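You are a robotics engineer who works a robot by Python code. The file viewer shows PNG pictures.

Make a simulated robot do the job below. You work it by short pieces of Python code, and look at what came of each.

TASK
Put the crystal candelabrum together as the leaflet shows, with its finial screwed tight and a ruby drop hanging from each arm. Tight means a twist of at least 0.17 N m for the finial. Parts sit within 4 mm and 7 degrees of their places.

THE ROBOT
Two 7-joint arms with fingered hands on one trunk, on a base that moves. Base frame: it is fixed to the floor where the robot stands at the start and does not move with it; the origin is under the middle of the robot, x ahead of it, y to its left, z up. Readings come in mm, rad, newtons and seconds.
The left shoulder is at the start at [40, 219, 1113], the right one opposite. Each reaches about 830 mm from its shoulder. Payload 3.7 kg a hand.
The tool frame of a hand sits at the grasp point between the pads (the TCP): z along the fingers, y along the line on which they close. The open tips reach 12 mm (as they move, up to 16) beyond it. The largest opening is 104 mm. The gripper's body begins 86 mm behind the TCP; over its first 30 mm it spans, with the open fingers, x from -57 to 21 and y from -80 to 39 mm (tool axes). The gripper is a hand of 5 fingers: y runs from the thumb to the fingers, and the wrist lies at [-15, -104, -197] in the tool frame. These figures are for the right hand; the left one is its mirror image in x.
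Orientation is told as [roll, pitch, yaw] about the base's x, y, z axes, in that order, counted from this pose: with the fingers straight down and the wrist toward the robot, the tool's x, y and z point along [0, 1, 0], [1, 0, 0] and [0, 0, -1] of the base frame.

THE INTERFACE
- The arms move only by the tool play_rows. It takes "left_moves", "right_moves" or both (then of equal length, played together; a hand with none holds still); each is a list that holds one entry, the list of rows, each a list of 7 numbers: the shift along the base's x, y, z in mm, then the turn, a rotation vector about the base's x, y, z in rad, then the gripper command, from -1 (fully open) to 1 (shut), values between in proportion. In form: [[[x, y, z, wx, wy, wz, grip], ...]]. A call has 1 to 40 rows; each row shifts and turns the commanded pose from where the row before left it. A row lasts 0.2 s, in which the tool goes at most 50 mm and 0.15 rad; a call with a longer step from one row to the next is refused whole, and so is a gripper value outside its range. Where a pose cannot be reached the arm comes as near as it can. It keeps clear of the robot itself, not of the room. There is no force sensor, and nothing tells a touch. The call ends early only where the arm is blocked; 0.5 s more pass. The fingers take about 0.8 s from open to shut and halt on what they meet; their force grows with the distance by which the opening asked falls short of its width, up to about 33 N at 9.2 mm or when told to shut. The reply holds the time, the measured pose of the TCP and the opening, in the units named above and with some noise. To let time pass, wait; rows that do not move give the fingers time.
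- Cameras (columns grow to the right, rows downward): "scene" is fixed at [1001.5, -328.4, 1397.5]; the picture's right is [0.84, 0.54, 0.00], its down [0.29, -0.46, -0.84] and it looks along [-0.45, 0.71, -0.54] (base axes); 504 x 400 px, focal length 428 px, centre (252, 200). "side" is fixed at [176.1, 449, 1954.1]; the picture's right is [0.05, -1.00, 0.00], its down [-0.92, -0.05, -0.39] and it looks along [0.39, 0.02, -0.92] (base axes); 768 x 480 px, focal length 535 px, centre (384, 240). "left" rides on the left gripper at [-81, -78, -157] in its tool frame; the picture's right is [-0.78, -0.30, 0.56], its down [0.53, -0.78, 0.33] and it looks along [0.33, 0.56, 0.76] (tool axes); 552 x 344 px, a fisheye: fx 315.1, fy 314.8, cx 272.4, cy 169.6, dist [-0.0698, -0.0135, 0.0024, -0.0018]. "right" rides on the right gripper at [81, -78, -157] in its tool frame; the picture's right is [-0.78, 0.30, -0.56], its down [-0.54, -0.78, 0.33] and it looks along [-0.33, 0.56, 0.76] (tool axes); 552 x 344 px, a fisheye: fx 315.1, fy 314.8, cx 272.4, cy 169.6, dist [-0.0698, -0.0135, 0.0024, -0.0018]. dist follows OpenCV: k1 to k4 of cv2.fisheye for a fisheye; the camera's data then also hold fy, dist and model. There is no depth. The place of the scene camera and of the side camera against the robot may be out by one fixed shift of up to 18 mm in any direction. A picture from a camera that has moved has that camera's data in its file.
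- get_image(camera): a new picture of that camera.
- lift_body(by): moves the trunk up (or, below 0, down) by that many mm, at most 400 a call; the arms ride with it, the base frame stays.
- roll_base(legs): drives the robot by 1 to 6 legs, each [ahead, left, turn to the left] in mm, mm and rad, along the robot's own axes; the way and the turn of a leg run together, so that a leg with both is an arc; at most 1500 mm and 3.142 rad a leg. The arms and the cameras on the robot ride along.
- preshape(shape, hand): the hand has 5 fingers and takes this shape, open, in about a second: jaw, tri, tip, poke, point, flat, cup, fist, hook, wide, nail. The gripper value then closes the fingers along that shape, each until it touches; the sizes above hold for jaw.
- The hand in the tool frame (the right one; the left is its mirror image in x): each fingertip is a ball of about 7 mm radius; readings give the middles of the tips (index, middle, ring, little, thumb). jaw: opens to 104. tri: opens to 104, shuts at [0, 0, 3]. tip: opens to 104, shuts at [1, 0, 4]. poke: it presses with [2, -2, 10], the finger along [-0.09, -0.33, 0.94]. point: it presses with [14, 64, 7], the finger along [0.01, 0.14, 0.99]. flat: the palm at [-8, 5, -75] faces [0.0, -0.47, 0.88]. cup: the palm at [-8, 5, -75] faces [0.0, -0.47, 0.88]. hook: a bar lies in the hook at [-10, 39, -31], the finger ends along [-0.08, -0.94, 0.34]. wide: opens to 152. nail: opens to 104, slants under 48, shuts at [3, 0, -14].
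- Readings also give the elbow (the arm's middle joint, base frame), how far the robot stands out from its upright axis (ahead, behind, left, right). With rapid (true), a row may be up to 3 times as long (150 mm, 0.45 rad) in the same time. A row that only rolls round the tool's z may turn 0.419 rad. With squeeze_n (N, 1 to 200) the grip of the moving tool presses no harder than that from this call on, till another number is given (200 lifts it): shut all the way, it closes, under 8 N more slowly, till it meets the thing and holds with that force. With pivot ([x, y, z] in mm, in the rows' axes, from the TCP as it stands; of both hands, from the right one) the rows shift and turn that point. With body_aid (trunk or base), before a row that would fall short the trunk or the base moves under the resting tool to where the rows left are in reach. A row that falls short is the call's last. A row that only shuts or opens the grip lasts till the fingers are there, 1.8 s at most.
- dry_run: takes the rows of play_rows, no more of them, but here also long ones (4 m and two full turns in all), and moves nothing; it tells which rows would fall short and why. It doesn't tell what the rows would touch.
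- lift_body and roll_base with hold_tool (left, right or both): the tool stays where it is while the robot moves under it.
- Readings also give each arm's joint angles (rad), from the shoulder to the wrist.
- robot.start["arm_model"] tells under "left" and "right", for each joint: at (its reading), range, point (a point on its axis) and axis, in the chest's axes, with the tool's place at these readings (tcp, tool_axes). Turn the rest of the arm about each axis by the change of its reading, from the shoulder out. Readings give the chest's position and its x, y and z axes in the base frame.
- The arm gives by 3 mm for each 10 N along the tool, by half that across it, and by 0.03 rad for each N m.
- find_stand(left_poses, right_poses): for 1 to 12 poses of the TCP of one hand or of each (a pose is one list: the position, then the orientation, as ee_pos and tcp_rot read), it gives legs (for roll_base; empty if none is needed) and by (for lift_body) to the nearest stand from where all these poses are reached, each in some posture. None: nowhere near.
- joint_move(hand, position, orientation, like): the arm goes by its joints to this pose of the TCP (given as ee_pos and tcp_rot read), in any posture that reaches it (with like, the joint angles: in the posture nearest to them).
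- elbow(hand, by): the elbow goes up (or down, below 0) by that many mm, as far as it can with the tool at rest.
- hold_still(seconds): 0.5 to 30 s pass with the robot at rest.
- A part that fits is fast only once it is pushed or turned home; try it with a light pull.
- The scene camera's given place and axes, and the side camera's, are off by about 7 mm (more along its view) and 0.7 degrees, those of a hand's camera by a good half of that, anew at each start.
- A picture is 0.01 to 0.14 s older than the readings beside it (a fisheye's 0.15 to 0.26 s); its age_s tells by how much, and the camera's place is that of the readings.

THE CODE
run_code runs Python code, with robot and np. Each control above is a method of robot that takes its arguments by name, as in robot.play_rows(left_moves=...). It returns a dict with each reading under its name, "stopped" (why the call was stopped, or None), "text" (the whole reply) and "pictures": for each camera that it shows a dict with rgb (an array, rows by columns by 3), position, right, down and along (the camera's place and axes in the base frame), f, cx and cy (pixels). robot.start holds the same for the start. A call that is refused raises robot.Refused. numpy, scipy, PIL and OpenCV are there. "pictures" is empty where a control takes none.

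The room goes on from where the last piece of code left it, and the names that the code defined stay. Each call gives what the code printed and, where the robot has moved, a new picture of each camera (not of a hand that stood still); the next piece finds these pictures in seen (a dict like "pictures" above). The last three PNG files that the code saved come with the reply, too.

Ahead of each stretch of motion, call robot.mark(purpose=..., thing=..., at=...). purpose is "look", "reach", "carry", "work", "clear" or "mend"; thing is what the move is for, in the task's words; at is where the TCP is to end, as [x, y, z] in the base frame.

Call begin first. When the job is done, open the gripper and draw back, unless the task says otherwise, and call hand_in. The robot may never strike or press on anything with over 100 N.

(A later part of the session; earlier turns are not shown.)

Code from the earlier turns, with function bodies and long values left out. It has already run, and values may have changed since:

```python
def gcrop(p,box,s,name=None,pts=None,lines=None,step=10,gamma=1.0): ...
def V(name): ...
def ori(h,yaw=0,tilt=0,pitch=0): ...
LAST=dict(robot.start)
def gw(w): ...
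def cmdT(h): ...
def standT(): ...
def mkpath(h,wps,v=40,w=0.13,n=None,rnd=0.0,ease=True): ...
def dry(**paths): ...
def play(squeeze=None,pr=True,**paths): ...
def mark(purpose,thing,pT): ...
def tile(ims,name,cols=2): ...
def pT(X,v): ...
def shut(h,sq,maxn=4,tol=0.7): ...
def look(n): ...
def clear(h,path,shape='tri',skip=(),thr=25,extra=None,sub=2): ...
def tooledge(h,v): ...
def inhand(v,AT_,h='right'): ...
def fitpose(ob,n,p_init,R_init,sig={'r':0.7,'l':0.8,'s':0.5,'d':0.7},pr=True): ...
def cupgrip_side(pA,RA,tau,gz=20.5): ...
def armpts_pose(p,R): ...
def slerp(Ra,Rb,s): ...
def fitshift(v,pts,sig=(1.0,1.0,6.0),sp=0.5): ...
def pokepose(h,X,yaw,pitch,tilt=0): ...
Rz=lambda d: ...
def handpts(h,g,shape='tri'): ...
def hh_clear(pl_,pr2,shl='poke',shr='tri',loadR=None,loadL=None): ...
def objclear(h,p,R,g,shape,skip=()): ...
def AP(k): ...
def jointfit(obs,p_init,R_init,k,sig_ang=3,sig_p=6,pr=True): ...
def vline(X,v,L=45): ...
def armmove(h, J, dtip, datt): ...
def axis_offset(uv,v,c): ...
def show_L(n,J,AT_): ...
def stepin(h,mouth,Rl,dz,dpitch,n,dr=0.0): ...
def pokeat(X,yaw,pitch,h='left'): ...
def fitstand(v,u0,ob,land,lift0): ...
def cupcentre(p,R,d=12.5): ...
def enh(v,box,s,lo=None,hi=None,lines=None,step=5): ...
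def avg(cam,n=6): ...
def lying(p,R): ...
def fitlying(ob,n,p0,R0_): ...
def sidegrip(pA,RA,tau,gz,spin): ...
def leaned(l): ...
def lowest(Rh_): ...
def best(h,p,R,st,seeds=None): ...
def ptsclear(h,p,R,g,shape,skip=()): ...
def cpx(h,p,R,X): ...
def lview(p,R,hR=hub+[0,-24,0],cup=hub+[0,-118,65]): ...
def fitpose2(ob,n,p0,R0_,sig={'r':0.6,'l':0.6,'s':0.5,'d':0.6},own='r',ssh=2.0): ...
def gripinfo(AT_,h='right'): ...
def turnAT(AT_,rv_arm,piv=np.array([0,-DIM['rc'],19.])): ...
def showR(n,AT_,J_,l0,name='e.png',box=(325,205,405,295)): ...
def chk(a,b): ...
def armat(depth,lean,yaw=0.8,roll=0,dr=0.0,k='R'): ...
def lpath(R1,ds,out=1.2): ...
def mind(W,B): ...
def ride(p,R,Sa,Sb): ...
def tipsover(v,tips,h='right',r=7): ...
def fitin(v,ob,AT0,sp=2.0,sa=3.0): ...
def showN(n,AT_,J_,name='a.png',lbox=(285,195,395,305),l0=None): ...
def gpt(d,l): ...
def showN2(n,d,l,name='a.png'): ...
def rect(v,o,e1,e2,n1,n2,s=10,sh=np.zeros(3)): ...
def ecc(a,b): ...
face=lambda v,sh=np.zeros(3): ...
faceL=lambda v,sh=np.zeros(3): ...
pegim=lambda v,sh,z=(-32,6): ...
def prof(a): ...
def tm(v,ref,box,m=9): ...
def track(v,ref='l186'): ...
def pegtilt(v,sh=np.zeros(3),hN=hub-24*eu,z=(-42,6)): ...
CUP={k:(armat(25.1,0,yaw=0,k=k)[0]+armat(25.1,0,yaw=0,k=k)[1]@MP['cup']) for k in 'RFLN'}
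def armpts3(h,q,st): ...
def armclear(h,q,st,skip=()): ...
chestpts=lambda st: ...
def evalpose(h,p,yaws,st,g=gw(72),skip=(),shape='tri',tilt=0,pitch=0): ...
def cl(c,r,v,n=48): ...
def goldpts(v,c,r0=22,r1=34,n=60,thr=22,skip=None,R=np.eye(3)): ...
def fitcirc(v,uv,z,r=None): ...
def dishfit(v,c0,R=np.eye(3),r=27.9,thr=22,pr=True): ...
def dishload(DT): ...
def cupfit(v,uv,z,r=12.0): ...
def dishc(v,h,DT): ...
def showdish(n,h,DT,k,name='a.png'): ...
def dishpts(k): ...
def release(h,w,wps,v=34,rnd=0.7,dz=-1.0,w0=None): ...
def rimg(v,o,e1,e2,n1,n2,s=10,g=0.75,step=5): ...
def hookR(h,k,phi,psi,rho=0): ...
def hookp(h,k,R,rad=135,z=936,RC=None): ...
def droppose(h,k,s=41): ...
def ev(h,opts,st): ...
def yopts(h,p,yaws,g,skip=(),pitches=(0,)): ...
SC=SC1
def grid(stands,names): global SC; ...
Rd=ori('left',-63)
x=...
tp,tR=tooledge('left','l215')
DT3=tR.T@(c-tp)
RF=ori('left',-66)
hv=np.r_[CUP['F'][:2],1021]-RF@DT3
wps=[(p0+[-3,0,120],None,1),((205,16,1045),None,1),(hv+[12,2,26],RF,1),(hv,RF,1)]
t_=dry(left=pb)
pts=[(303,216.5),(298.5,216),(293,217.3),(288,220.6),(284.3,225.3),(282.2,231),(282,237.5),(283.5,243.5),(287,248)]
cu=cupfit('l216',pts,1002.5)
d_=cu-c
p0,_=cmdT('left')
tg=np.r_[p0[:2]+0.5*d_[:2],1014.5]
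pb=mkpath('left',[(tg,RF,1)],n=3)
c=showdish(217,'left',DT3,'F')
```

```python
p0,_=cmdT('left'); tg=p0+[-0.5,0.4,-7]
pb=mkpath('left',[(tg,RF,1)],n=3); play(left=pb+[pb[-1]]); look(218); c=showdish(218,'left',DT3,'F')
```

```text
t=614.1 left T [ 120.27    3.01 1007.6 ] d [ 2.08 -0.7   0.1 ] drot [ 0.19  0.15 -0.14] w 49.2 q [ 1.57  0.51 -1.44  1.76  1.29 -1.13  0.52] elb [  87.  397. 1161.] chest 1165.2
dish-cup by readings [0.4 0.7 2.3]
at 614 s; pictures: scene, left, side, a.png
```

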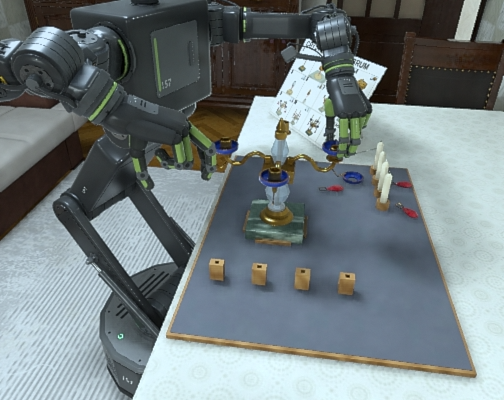

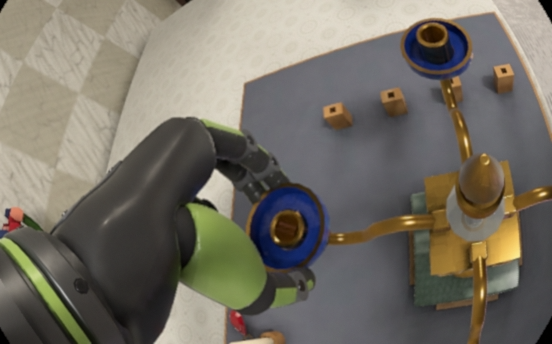

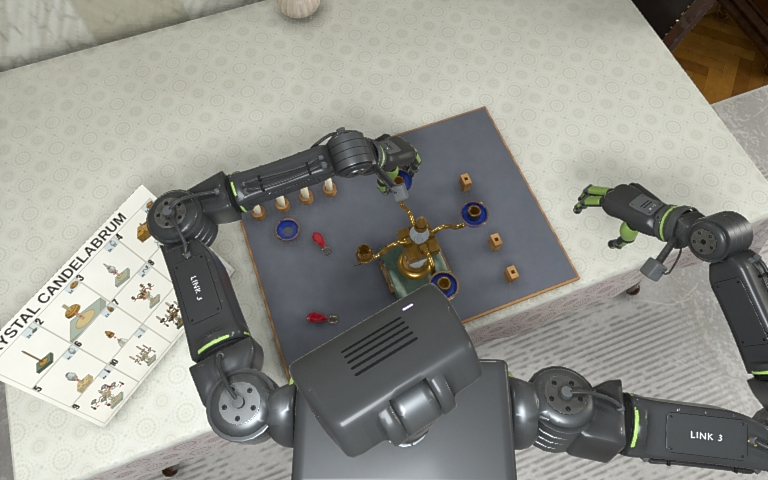

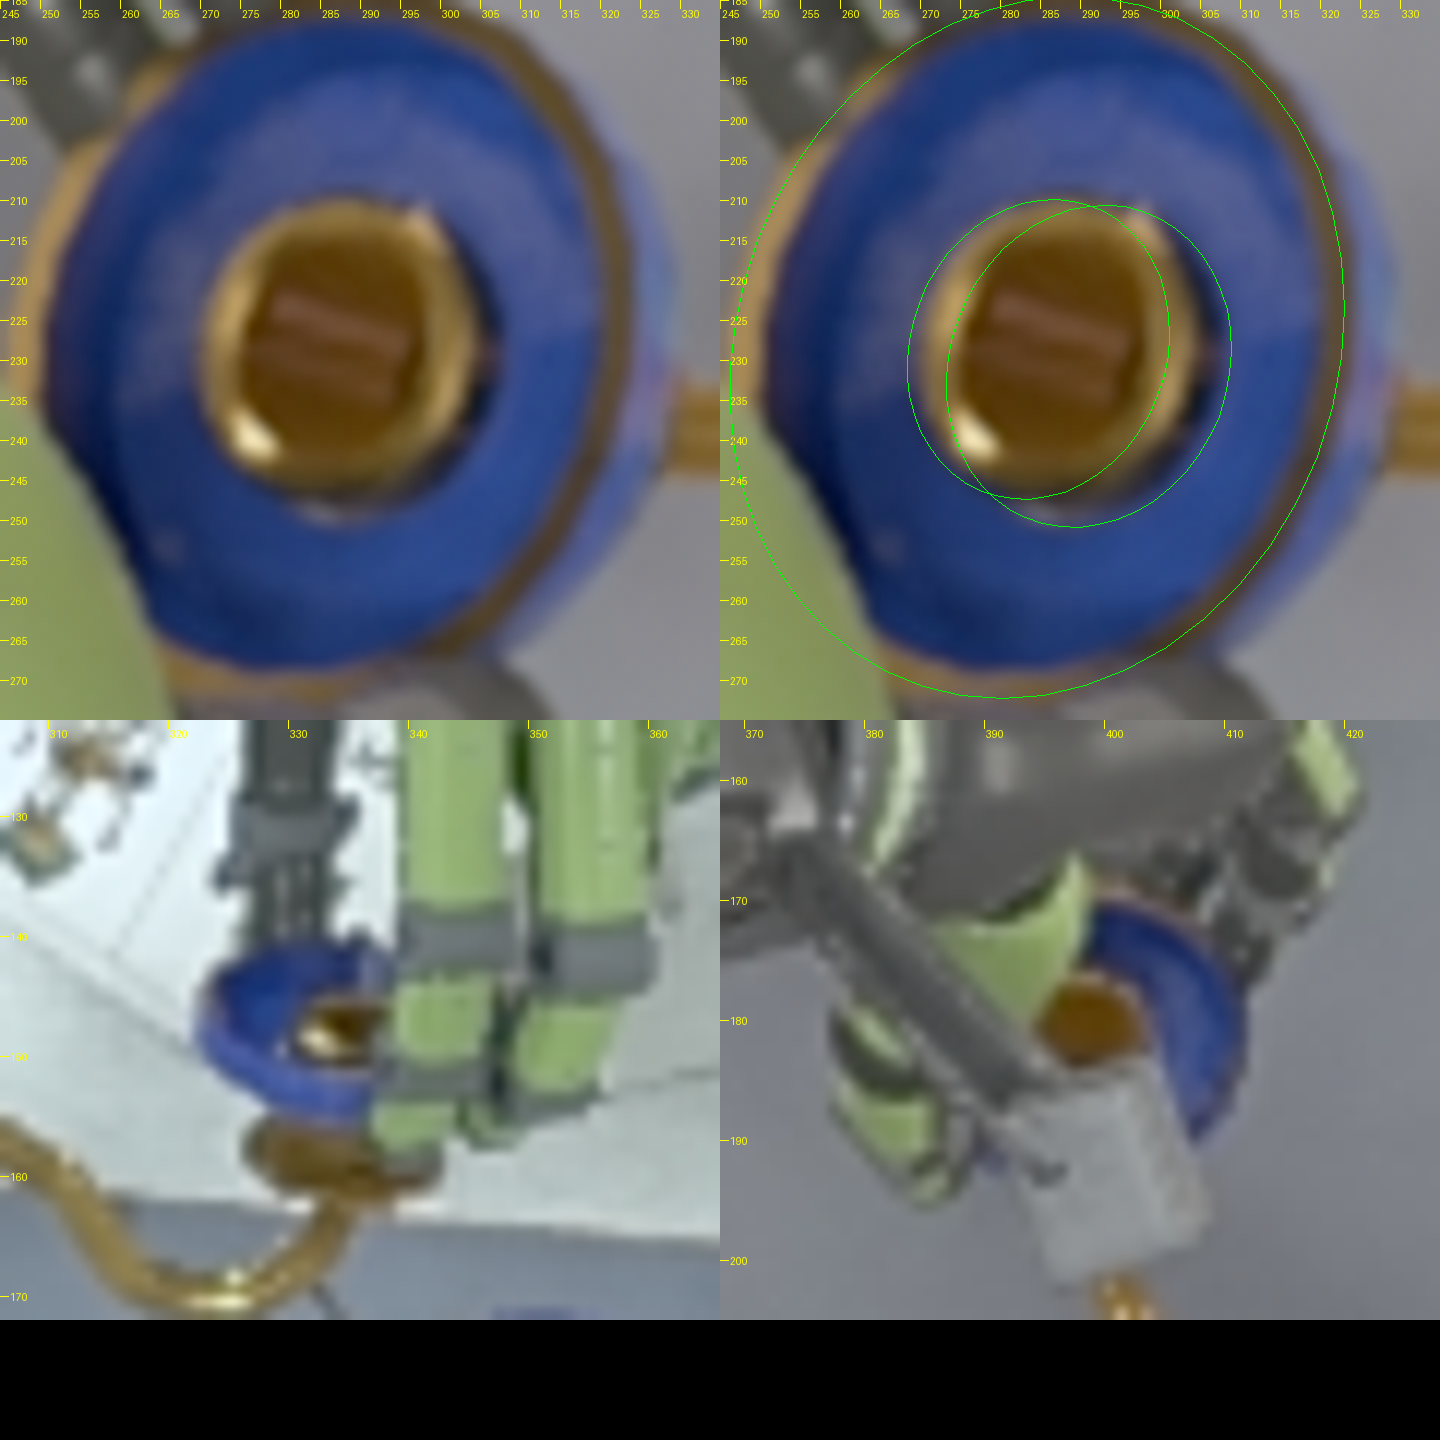

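```python
p0,_=cmdT('left'); tg=np.r_[p0[:2]+[-0.2,0.2],992.4]
pb=mkpath('left',[(tg,RF,1)],n=5); play(left=pb+[pb[-1]]); look(219); c=showdish(219,'left',DT3,'F')
SC['dishF']=dishpts('F'); st=standT()
p=np.array([196.2,249.2,803.])
for y in (-90,-70,-55,-40,30,45,60):
    row=[]
    for ti in (0,-8,-15):
        R=ori('left',y,ti); row.append(objclear('left',p,R,gw(68),'tri',skip=('dish4',)))
    sc,q=best('left',p,ori('left',y,-8),st,seeds=[LAST['left_joint angles']])[0]
    print(y,row,sc,armclear('left',q,st)[0])
```

```text
t=615.4 left T [119.29   4.   991.8 ] d [ 1.3   0.09 -0.6 ] drot [ 0.08  0.1  -0.14] w 49.2 q [ 1.54  0.51 -1.45  1.77  1.25 -1.11  0.53] elb [  83.  398. 1153.] chest 1165.2
dish-cup by readings [ -1.9   1.2 -13.3]
-90 [(1.5, 'folded', 'candle1'), (8.2, 'folded', 'candle1'), (14.5, 'folded', 'candle1')] 0.86 (48, 'candle0')
-70 [(-6.6, 'folded', 'candle1'), (3.6, 'folded', 'candle1'), (9.4, 'folded', 'candle1')] 0.72 (67, 'candle0')
-55 [(-3.6, 'folded', 'candle1'), (1.7, 'folded', 'candle1'), (9.6, 'folded', 'candle1')] 0.63 (79, 'candle0')
-40 [(3.2, 'middle', 'candle1'), (4.6, 'middle', 'candle1'), (5.0, 'middle', 'candle1')] 0.58 (90, 'candle0')
30 [(7.9, 'index', 'candle1'), (5.9, 'index', 'candle1'), (3.1, 'index', 'candle1')] 0.23 (69, 'armL')
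45 [(12.1, 'index', 'candle0'), (11.7, 'index', 'candle0'), (3.3, 'palm', 'candle1')] 0.13 (76, 'armL')
60 [(13.8, 'index', 'candle0'), (12.1, 'index', 'candle0'), (7.1, 'palm', 'candle1')] 0.06 (65, 'candle2')
at 615 s; pictures: scene, left, side, a.png
```

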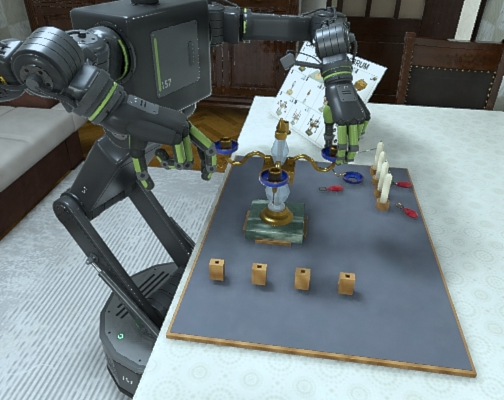

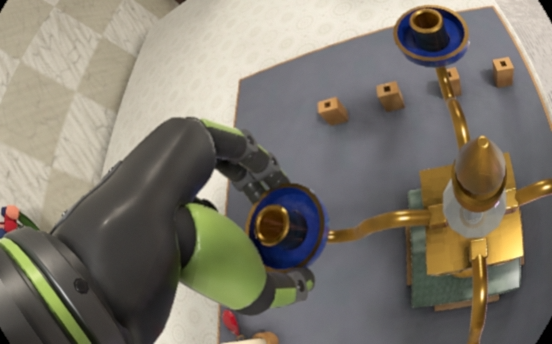

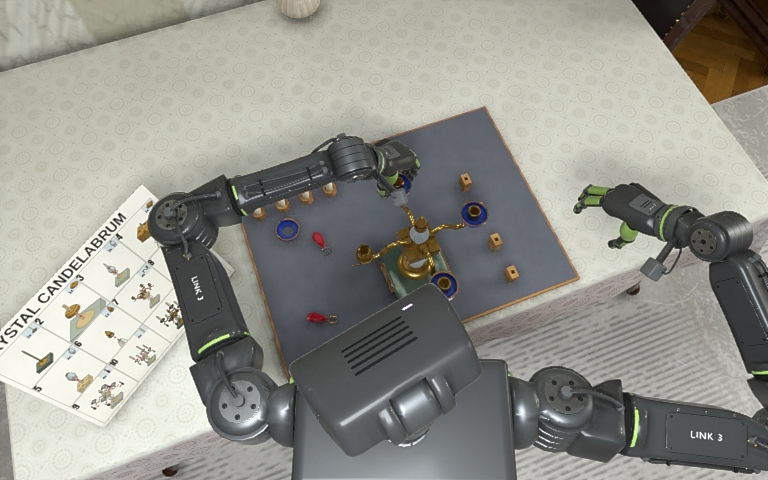

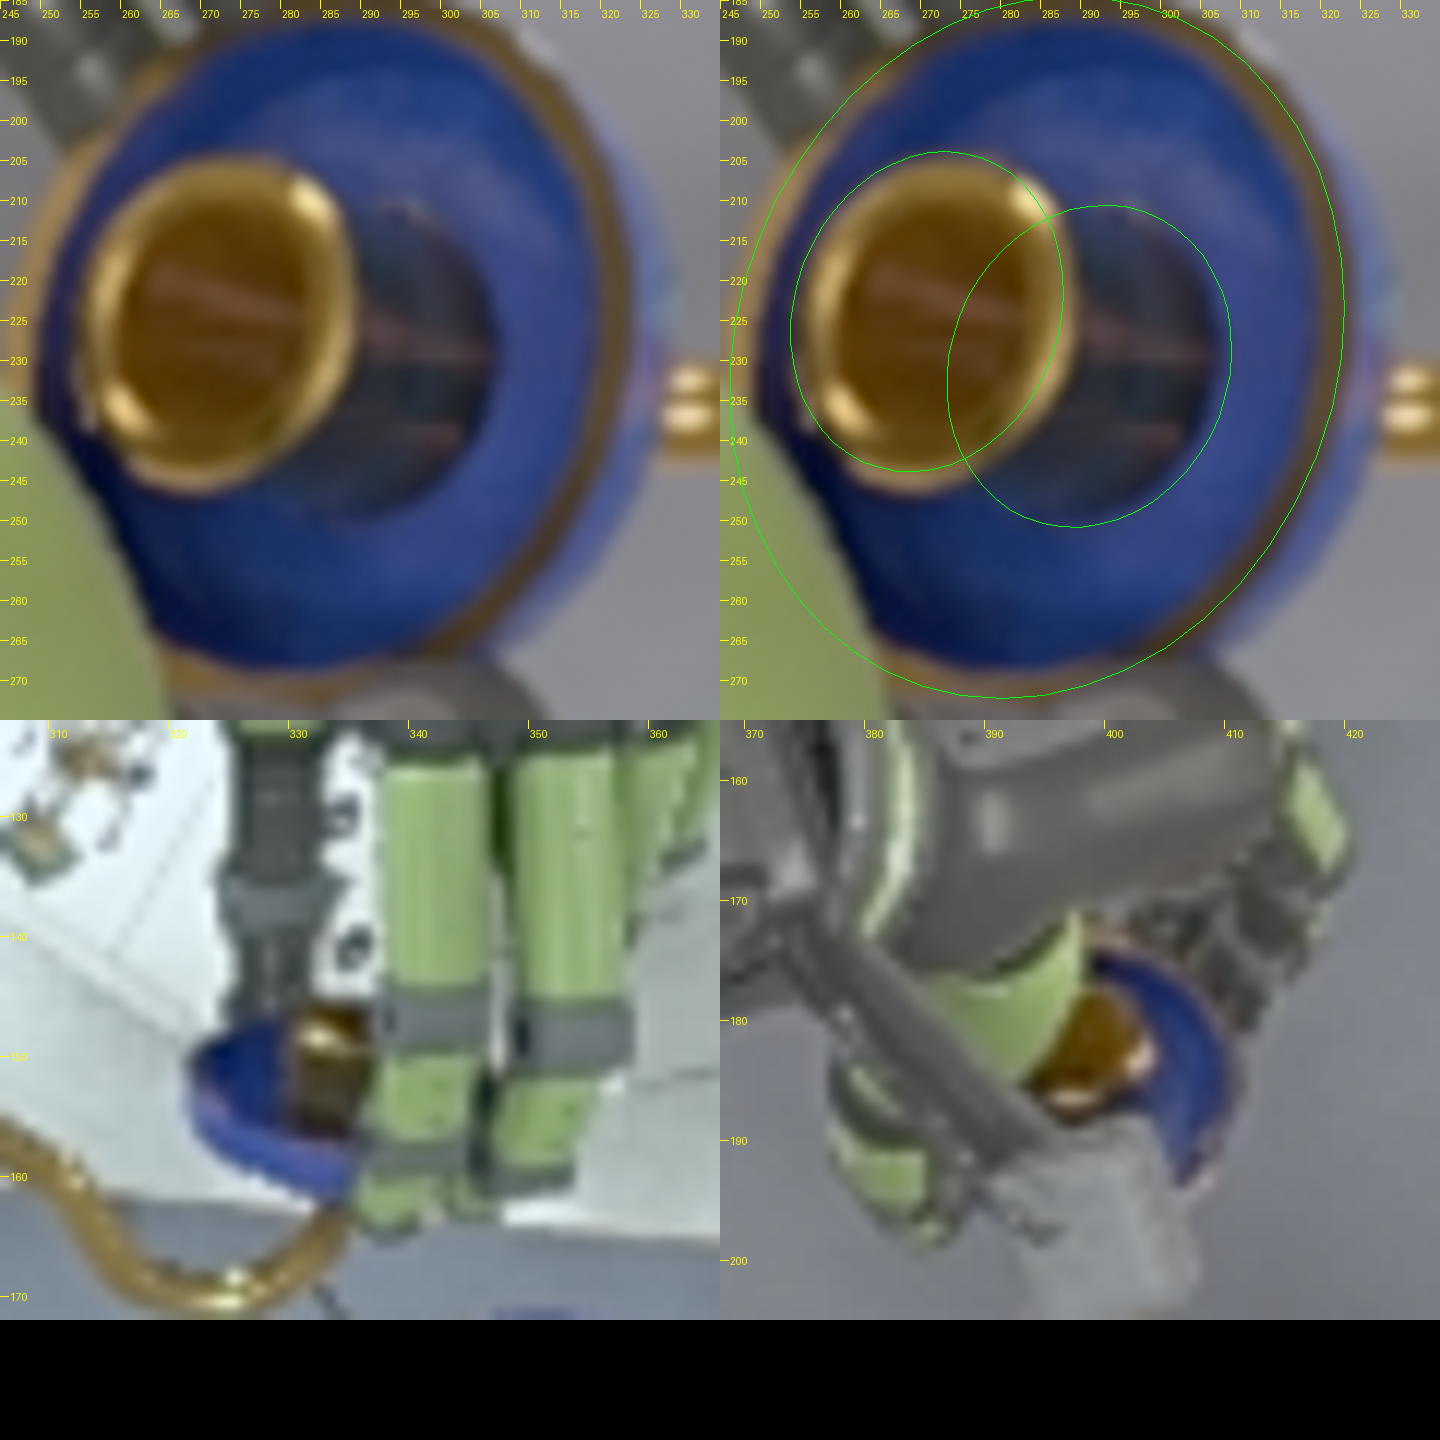

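```python
for y in (-100,-110,-120,-130,-140):
    row=[]
    for ti in (0,-5,-10):
        R=ori('left',y,ti); row.append(objclear('left',p,R,gw(68),'tri',skip=('dish4',)))
    sc,q=best('left',p,ori('left',y,-5),st,seeds=[LAST['left_joint angles']])[0]
    print(y,row,sc,q,armclear('left',q,st))
print(np.round(SC['candle1'],1)); print(np.round(handpts('left',0,'tri')['folded']))
for y in (-60,-80,-100,-120):
    R=ori('left',y,-8); pp=np.r_[CUP['L'][:2],993]; sc,q=best('left',pp,R,st,seeds=[LAST['left_joint angles']])[0]; print('L',y,objclear('left',pp,R,gw(70),'tri',skip=('armL',)),sc,q,armclear('left',q,st))
```

```text
-100 [(2.7, 'folded', 'candle1'), (7.7, 'folded', 'candle1'), (12.7, 'folded', 'candle1')] 1.0 [ 0.92  1.   -1.14  1.52  1.78 -1.   -1.14] ((34, 'candle0'), [6.0, 554.0, 1052.0])
-110 [(3.1, 'folded', 'candle1'), (8.0, 'folded', 'candle1'), (13.5, 'folded', 'candle1')] 0.87 [ 0.93  0.95 -1.12  1.43  1.83 -1.13 -1.33] ((25, 'candle0'), [13.0, 541.0, 1047.0])
-120 [(4.7, 'palm', 'candle0'), (10.4, 'palm', 'candle0'), (15.1, 'folded', 'candle1')] 0.74 [ 0.96  0.89 -1.11  1.34  1.86 -1.27 -1.51] ((20, 'candle0'), [23.0, 524.0, 1044.0])
-130 [(4.7, 'palm', 'candle0'), (7.1, 'palm', 'candle0'), (11.4, 'palm', 'candle0')] 0.61 [ 0.99  0.84 -1.12  1.25  1.87 -1.39 -1.68] ((14, 'candle0'), [31.0, 509.0, 1043.0])
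-140 [(7.3, 'palm', 'candle1'), (6.5, 'palm', 'candle0'), (7.4, 'palm', 'candle0')] 0.5 [ 1.03  0.78 -1.14  1.16  1.87 -1.51 -1.84] ((13, 'candle0'), [40.0, 490.0, 1043.0])
[[261.  240.  800.    8.5]
 [261.  240.  805.    8.5]
 [261.  240.  810.    8.5]
 [261.  240.  815.    8.5]
 [261.  240.  820.    8.5]
 [261.  240.  825.    8.5]
 [261.  240.  830.    8.5]
 [261.  240.  835.    8.5]
 [261.  240.  840.    8.5]
 [261.  240.  845.    8.5]
 [261.  240.  850.    8.5]
 [261.  240.  855.    8.5]
 [261.  240.  860.    8.5]
 [261.  240.  865.    8.5]
 [261.  240.  870.    8.5]
 [261.  240.  875.    8.5]
 [261.  240.  880.    8.5]
 [261.  240.  885.    8.5]
 [261.  240.  795.   17. ]
 [261.  240.  800.   17. ]
 [261.  240.  805.   17. ]
 [261.  240.  810.   17. ]
 [261.  240.  889.    1.5]
 [261.  240.  894.    1.5]
 [261.  240.  899.    1.5]]
[[ 27.  -6. -59.   8.]
 [ 27.  -1. -56.   8.]
 [ 27.   4. -52.   9.]
 [ 27.   8. -49.   9.]
 [ 27.  13. -45.   9.]
 [ 27.  18. -42.  10.]
 [ 27.  18. -42.  10.]
 [ 27.  20. -47.  10.]
 [ 27.  21. -53.  10.]
 [ 27.  23. -58.  10.]
 [ 27.  25. -64.  10.]
 [ 27.  27. -69.  10.]
 [ 27.  28. -75.  10.]
 [ 27.  30. -80.  10.]
 [ 46.  -6. -59.   8.]
 [ 46.  -1. -56.   8.]
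 [ 46.   4. -52.   9.]
 [ 46.   8. -49.   9.]
 [ 46.  13. -45.   9.]
 [ 46.  18. -42.  10.]
 [ 46.  18. -42.  10.]
 [ 46.  20. -47.  10.]
 [ 46.  21. -53.  10.]
 [ 46.  23. -58.  10.]
 [ 46.  25. -64.  10.]
 [ 46.  27. -69.  10.]
 [ 46.  28. -75.  10.]
 [ 46.  30. -80.  10.]]
L -60 (46.4, 'index', 'finial') 0.05 [ 1.61  0.73 -1.46  2.47  1.07 -1.42  1.05] ((111, 'armL'), [73.0, 463.0, 1171.0])
L -80 (43.5, 'index', 'finial') 0.1 [ 1.5   0.84 -1.36  2.42  1.21 -1.23  0.56] ((109, 'armL'), [61.0, 496.0, 1147.0])
L -100 (45.0, 'middle', 'finial') 0.2 [ 1.43  0.88 -1.28  2.32  1.46 -1.12  0.04] ((111, 'armL'), [55.0, 508.0, 1134.0])
L -120 (50.1, 'middle', 'hub') 0.33 [ 1.38  0.85 -1.22  2.19  1.73 -1.16 -0.47] ((113, 'armL'), [57.0, 500.0, 1123.0])
at 615 s; pictures: none, as the robot has not moved
```

```python
Rd=ori('left',-97,-8); pre=np.array([190,249.2,843]); p0,_=cmdT('left')
pb=release('left',70,[(p0+[0,0,46],None,None),((150,130,1030),ori('left',-82,-4),None),((178,240,935),Rd,None),(pre,Rd,gw(68))],v=38,rnd=0.8)
clear('left',pb,thr=40,skip=('dish4',)); t_=dry(left=pb); print(t_)
if 'every row' in t_:
    mark('clear','third blue dish',p0+[0,0,46]); play(left=pb[:5],pr=False) if False else None
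    mark('reach','fourth blue dish',(196,249,804))
    play(left=pb+[pb[-1]]); look(220)
    uv=goldpts('l220',(196.2,249.2,800),thr=12); x,m,n_=fitcirc('l220',uv,800); print(np.round(x,2),m,n_)
    print('tooledge',np.round(tooledge('left','l220')[0],2))
    ims=[gcrop(V('l220'),(200,100,450,300),3,lines=[cl(np.r_[x[:2],800],x[2],'l220')],gamma=0.8)]
    for w_ in ('s220','d220'):
        q=np.array(pT([230,245,850],w_)); ims.append(gcrop(V(w_),(int(q[0])-45,int(q[1])-40,int(q[0])+45,int(q[1])+35),8,gamma=0.7))
    q=np.array(pT(CUP['F']-[0,0,12],'s220')); ims.append(gcrop(V('s220'),(int(q[0])-25,int(q[1])-22,int(q[0])+25,int(q[1])+22),12,gamma=0.7,lines=[cl(np.r_[CUP['F'][:2],990],28,'s220')]))
    tile(ims,'a.png',2)
```

```text
left 15 rows; close: {'armF': (12.4, 'middle', 1), 'candle1': (18.3, 'folded', 15), 'candle2': (39.0, 'folded', 15), 'dishF': (-3.6, 'index', 1)}
every row is in reach
left fingertips at the last pose, as now bent (base frame): [[692.0, 681.0, 837.0], [707.0, 687.0, 839.0], [702.0, 723.0, 910.0], [713.0, 726.0, 917.0], [680.0, 745.0, 839.0]]
t=620.2 left T [188.85 248.65 840.8 ] d [-1.15 -0.55 -2.2 ] drot [0.17 0.01 0.04] w 67.8 q [ 1.14  1.1  -1.39  1.67  1.79 -0.86 -0.99] elb [   4.  574. 1092.] chest 1165.2
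[194.51 247.46  27.72] 0.04488030138612231 60
tooledge [189.66 248.37 841.07]
at 620 s; pictures: scene, right, left, side, a.png
```

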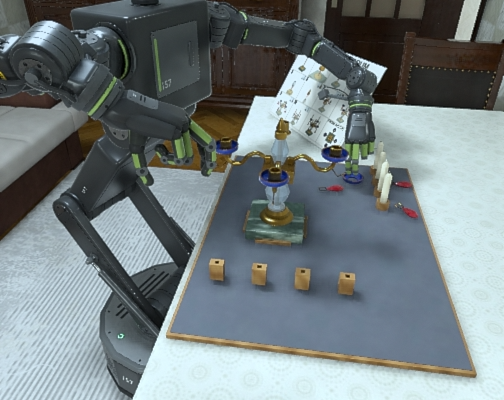

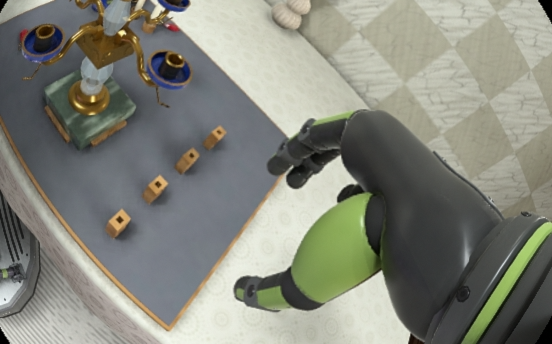

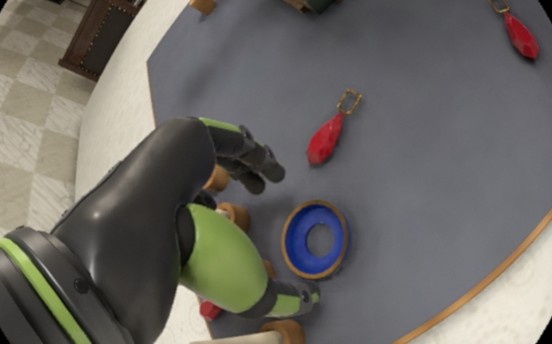

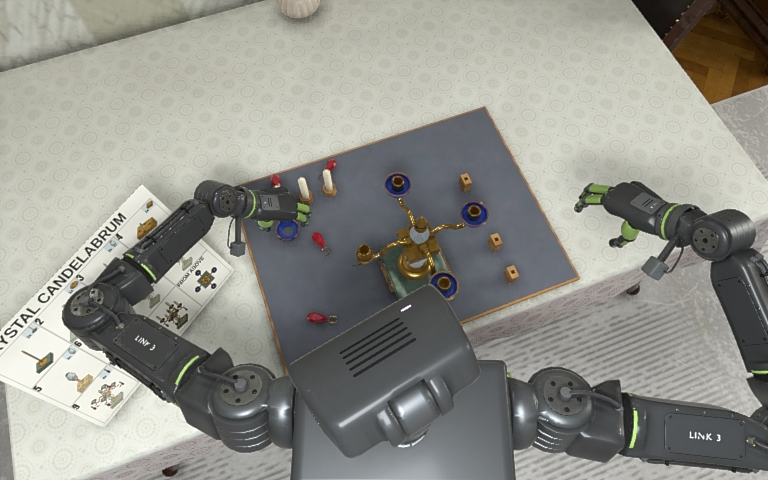

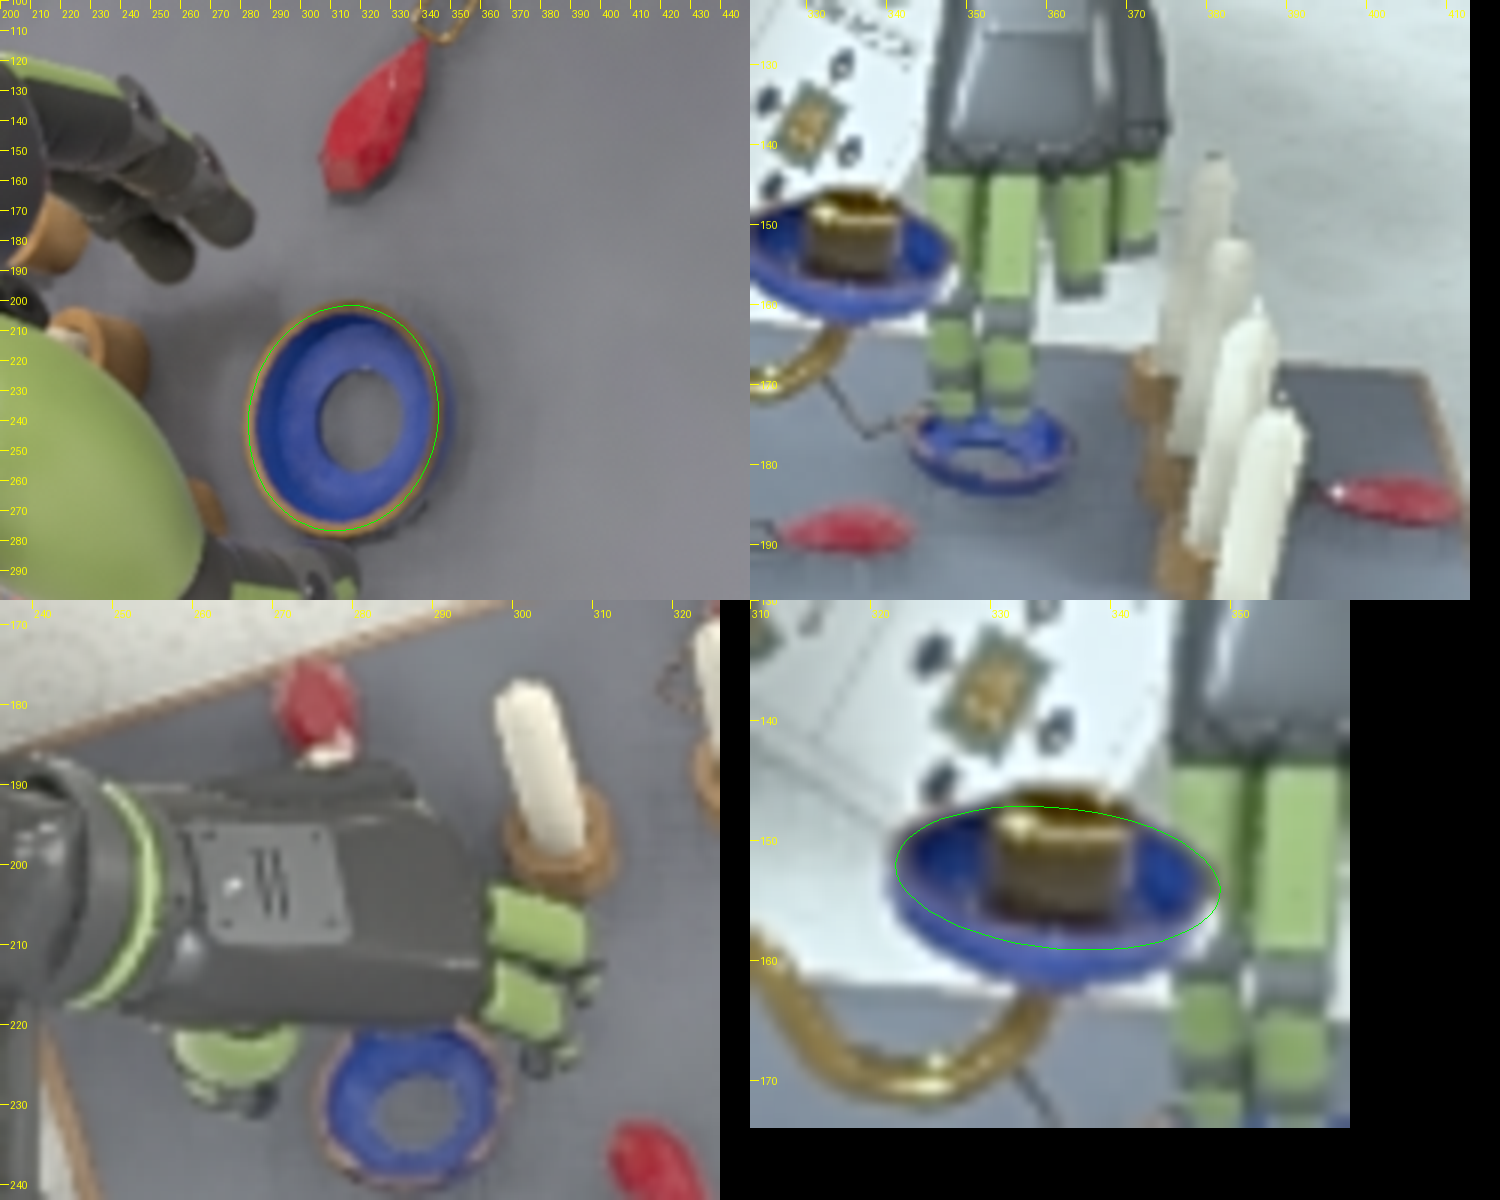

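```python
zs=np.linspace(796,803,15); rr=[fitcirc('l220',uv,z_)[0][2] for z_ in zs]; z_=np.interp(28.0,rr[::-1],zs[::-1]); x=fitcirc('l220',uv,z_)[0]; print(z_,x)
tg=np.r_[x[:2],z_+3.6]+cmdT('left')[0]-tooledge('left','l220')[0]; tg[:2]+=[-0.5,0]; print(tg)
pb=mkpath('left',[(tg+[-1,0,12],Rd,gw(68)),(tg,Rd,gw(68))],v=16,rnd=0.5); play(left=pb); shut('left',10)
mark('carry','fourth blue dish',np.r_[CUP['L'][:2],993])
pb=mkpath('left',[(tg+[-6,0,27],Rd,1)],v=12); play(left=pb+[pb[-1]]); look(221)
c,tl=dishfit('l221',tg+[-6,0,24],thr=12); tp,tR=tooledge('left','l221'); DT4=tR.T@(c-tp); print('DT',np.round(DT4,2),LAST['left_fingertips'])
gcrop(V('l221'),(190,110,390,290),5,'a.png',lines=[cl(c,27.9,'l221')],gamma=0.8)
```

```text
798.1090716280374 [195.47 246.59  28.  ]
[195.31 247.42 803.64]
t=621.6 left T [195.57 247.23 804.2 ] d [ 0.26 -0.19  0.56] drot [-0.01 -0.08 -0.02] w 67.7 q [ 1.06  1.05 -1.39  1.59  1.8  -0.8  -1.07] elb [   7.  568. 1075.] chest 1164.0
widths [52.5, 49.1, 48.9] [[-8.2, 31.9, 3.4], [9.2, 32.3, 3.6], [25.6, -5.8, -63.7], [36.4, -6.0, -70.2], [0.8, -32.1, 3.1]]
t=624.3 left T [196.32 246.23 804.5 ] d [ 1.01 -1.2   0.86] drot [-0.05  0.04 -0.02] w 48.9 q [ 1.06  1.05 -1.39  1.59  1.8  -0.8  -1.07] elb [   7.  568. 1075.] chest 1163.9
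t=625.7 left T [189.56 246.13 830.6 ] d [ 0.26 -1.29 -0.04] drot [0.17 0.01 0.04] w 48.3 q [ 1.1   1.08 -1.38  1.66  1.78 -0.84 -1.  ] elb [   8.  575. 1086.] chest 1163.9
l221 dish [190.16 245.27 825.38   0.15  -0.18] 46 0.07
DT [0.04 1.9  3.1 ] [[-8.2, 31.9, 3.4], [8.6, 31.5, 3.6], [24.9, -4.4, -65.0], [36.8, -6.0, -69.9], [1.5, -32.3, 3.2]]
at 626 s; pictures: scene, left, side, a.png
```

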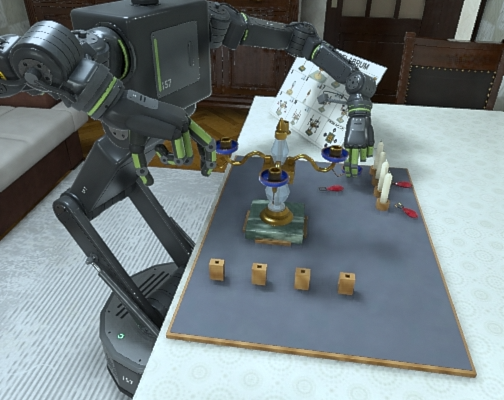

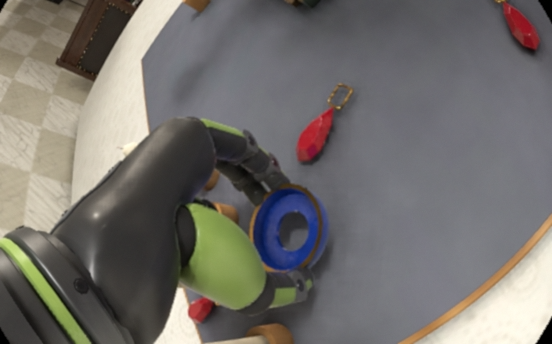

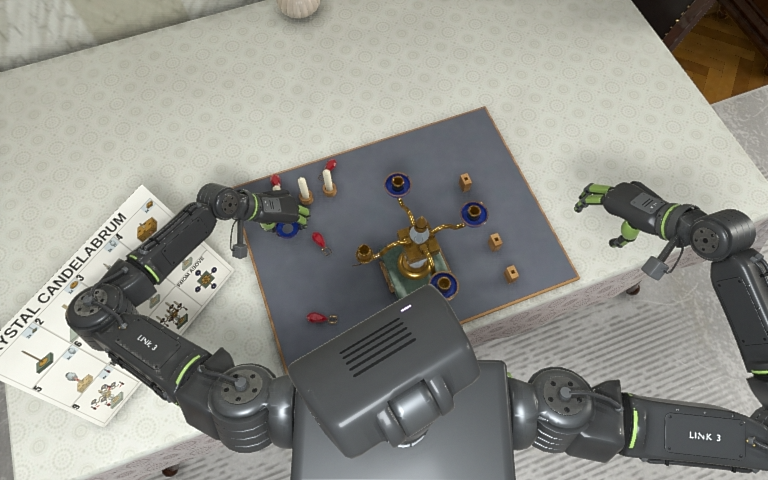

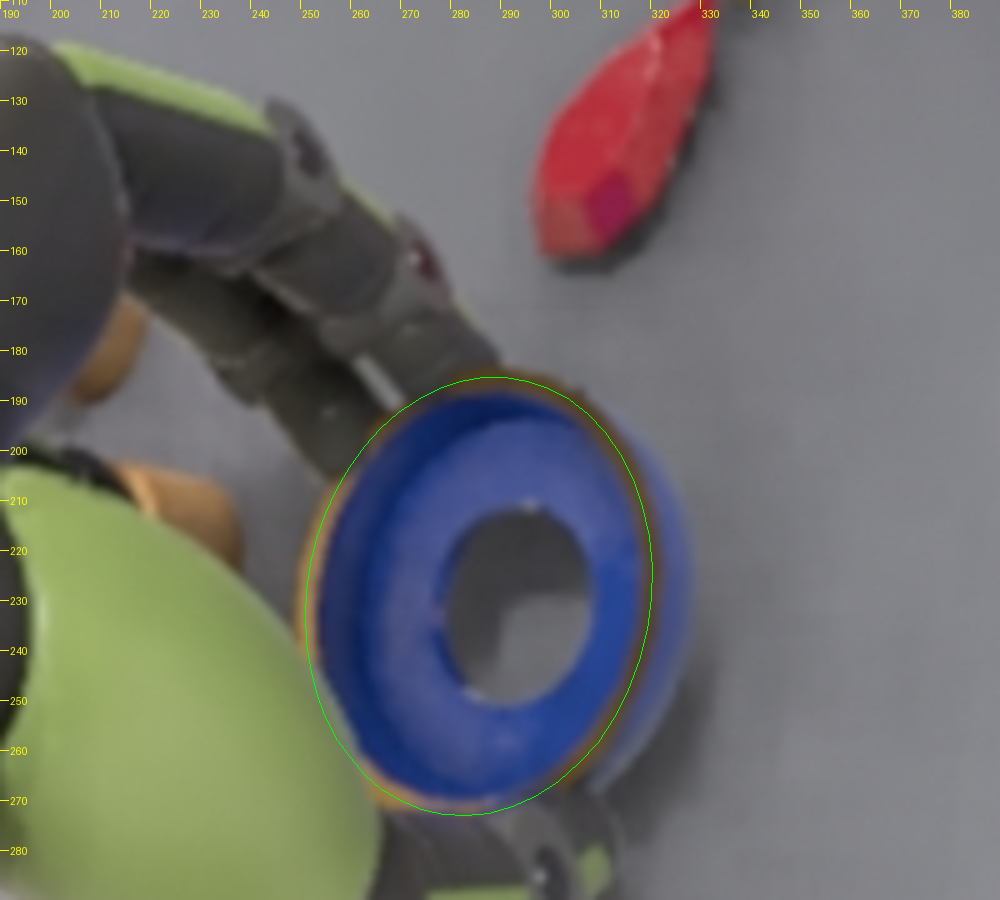

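```python
SC.pop('dish4',None)
RL_=ori('left',-106,-8); hv=np.r_[CUP['L'][:2],1021]-RL_@DT4; print(hv)
p0,_=cmdT('left')
wps=[(p0+[-28,-6,90],None,1),((75,175,1040),RL_,1),(hv+[8,8,26],RL_,1),(hv,RL_,1)]
pb=mkpath('left',wps,v=30,rnd=0.9); clear('left',pb,extra=dishload(DT4),thr=45); t_=dry(left=pb); print(t_)
if 'every row' in t_:
    play(left=pb+[pb[-1]]); look(222); c=showdish(222,'left',DT4,'L')
```

```text
[   1.77  120.3  1024.07]
left 15 rows; close: {'mat': (28.1, 'load', 1), 'candle1': (18.6, 'folded', 1), 'candle2': (37.4, 'folded', 1), 'armL': (6.2, 'load', 15)}
every row is in reach
left fingertips at the last pose, as now bent (base frame): [[569.0, 485.0, 1018.0], [586.0, 488.0, 1021.0], [586.0, 525.0, 1091.0], [597.0, 527.0, 1098.0], [568.0, 549.0, 1020.0]]
t=630.2 left T [   3.03  119.04 1023.2 ] d [ 1.26 -1.26 -0.87] drot [0.15 0.11 0.27] w 48.3 q [ 1.54  0.87 -1.31  2.26  1.63 -1.11 -0.11] elb [  55.  508. 1152.] chest 1164.3
dish-cup by readings [ 1.3 -0.4 16.9]
at 630 s; pictures: scene, right, left, side, a.png
```

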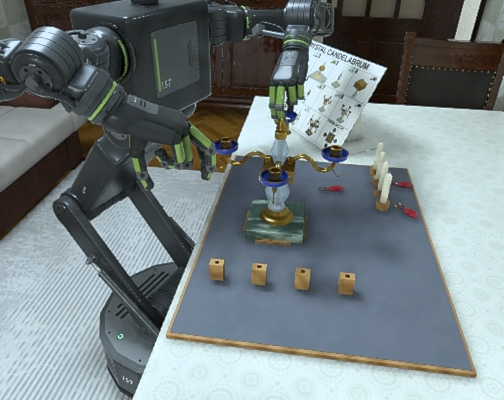

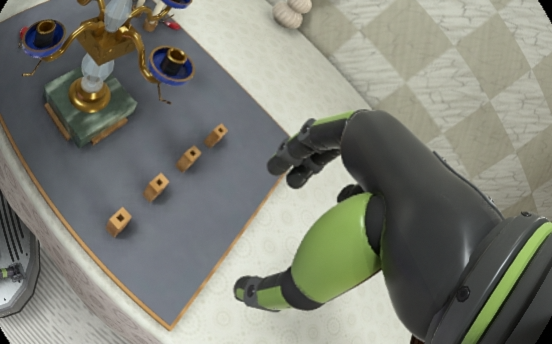

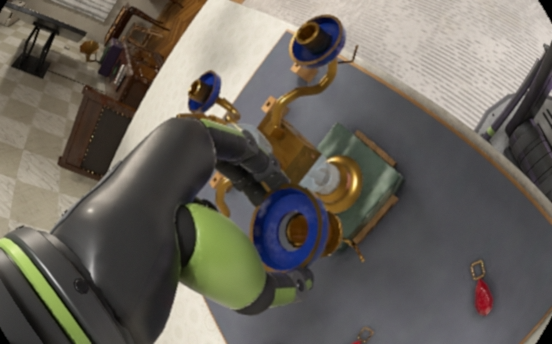

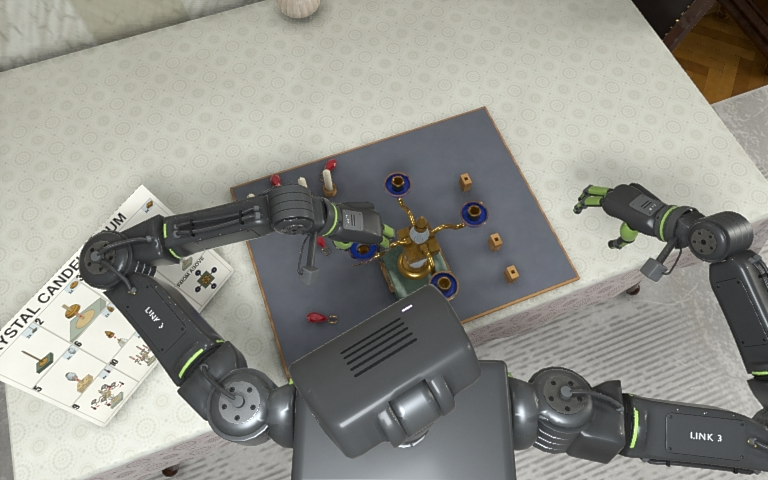

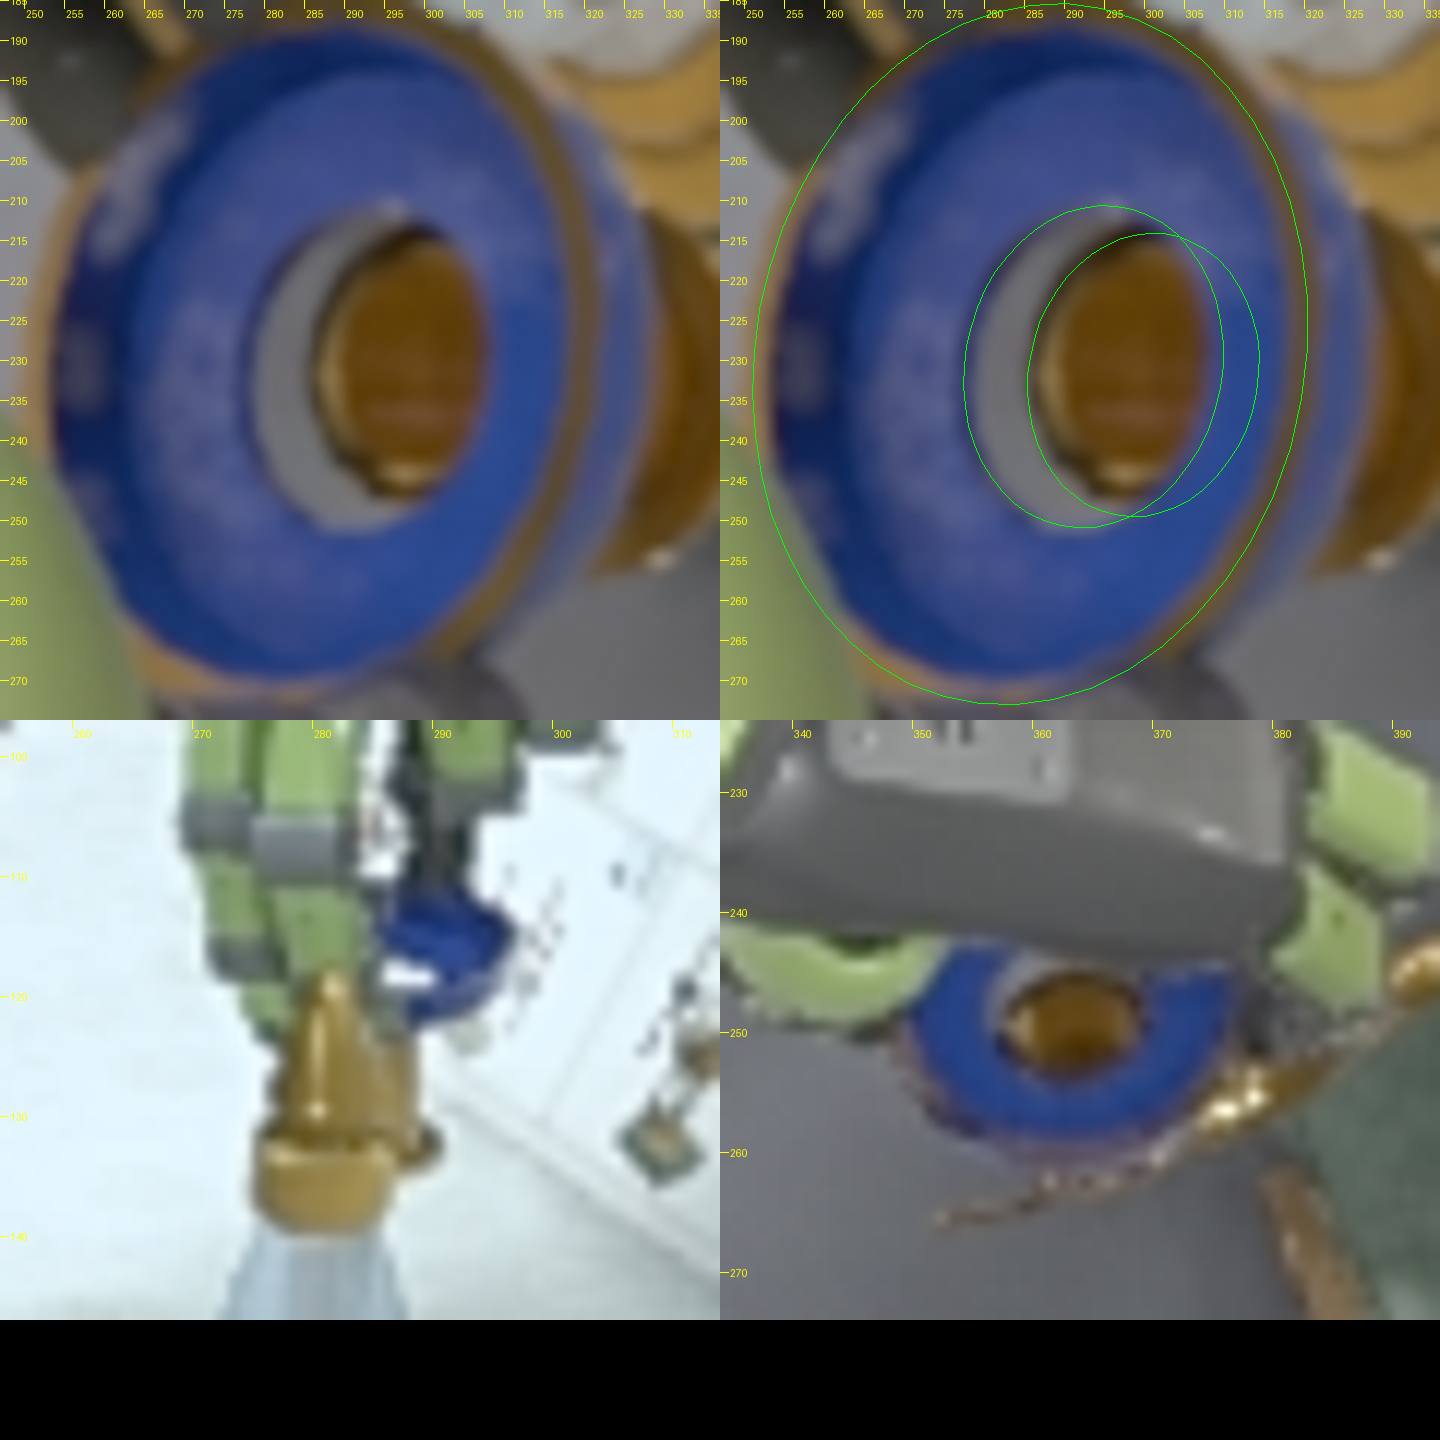

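```python
pts=[(299,212.8),(294.5,214.6),(290.3,218.2),(287.2,223.3),(285.6,229),(285.7,235),(287.5,241),(290.5,245),(294.5,247.3)]
cu=cupfit('l222',pts,1002.5); d_=cu-c; print(np.round(d_,2))
p0,_=cmdT('left'); tg=np.r_[p0[:2]+0.6*d_[:2],1016.5]; print(tg)
pb=mkpath('left',[(tg,RL_,1)],n=3); play(left=pb+[pb[-1]]); look(223); c=showdish(223,'left',DT4,'L')
```

```text
cup [  2.34 117.1 ] res 0.02
[ -0.63  -0.82 -17.48]
[   1.39  119.81 1016.5 ]
t=631.2 left T [   1.86  119.14 1016.4 ] d [ 0.47 -0.67 -0.1 ] drot [0.15 0.11 0.27] w 48.3 q [ 1.52  0.87 -1.32  2.27  1.61 -1.1  -0.11] elb [  56.  511. 1150.] chest 1163.7
dish-cup by readings [-0.2 -0.5  8.1]
at 631 s; pictures: scene, left, side, a.png
```

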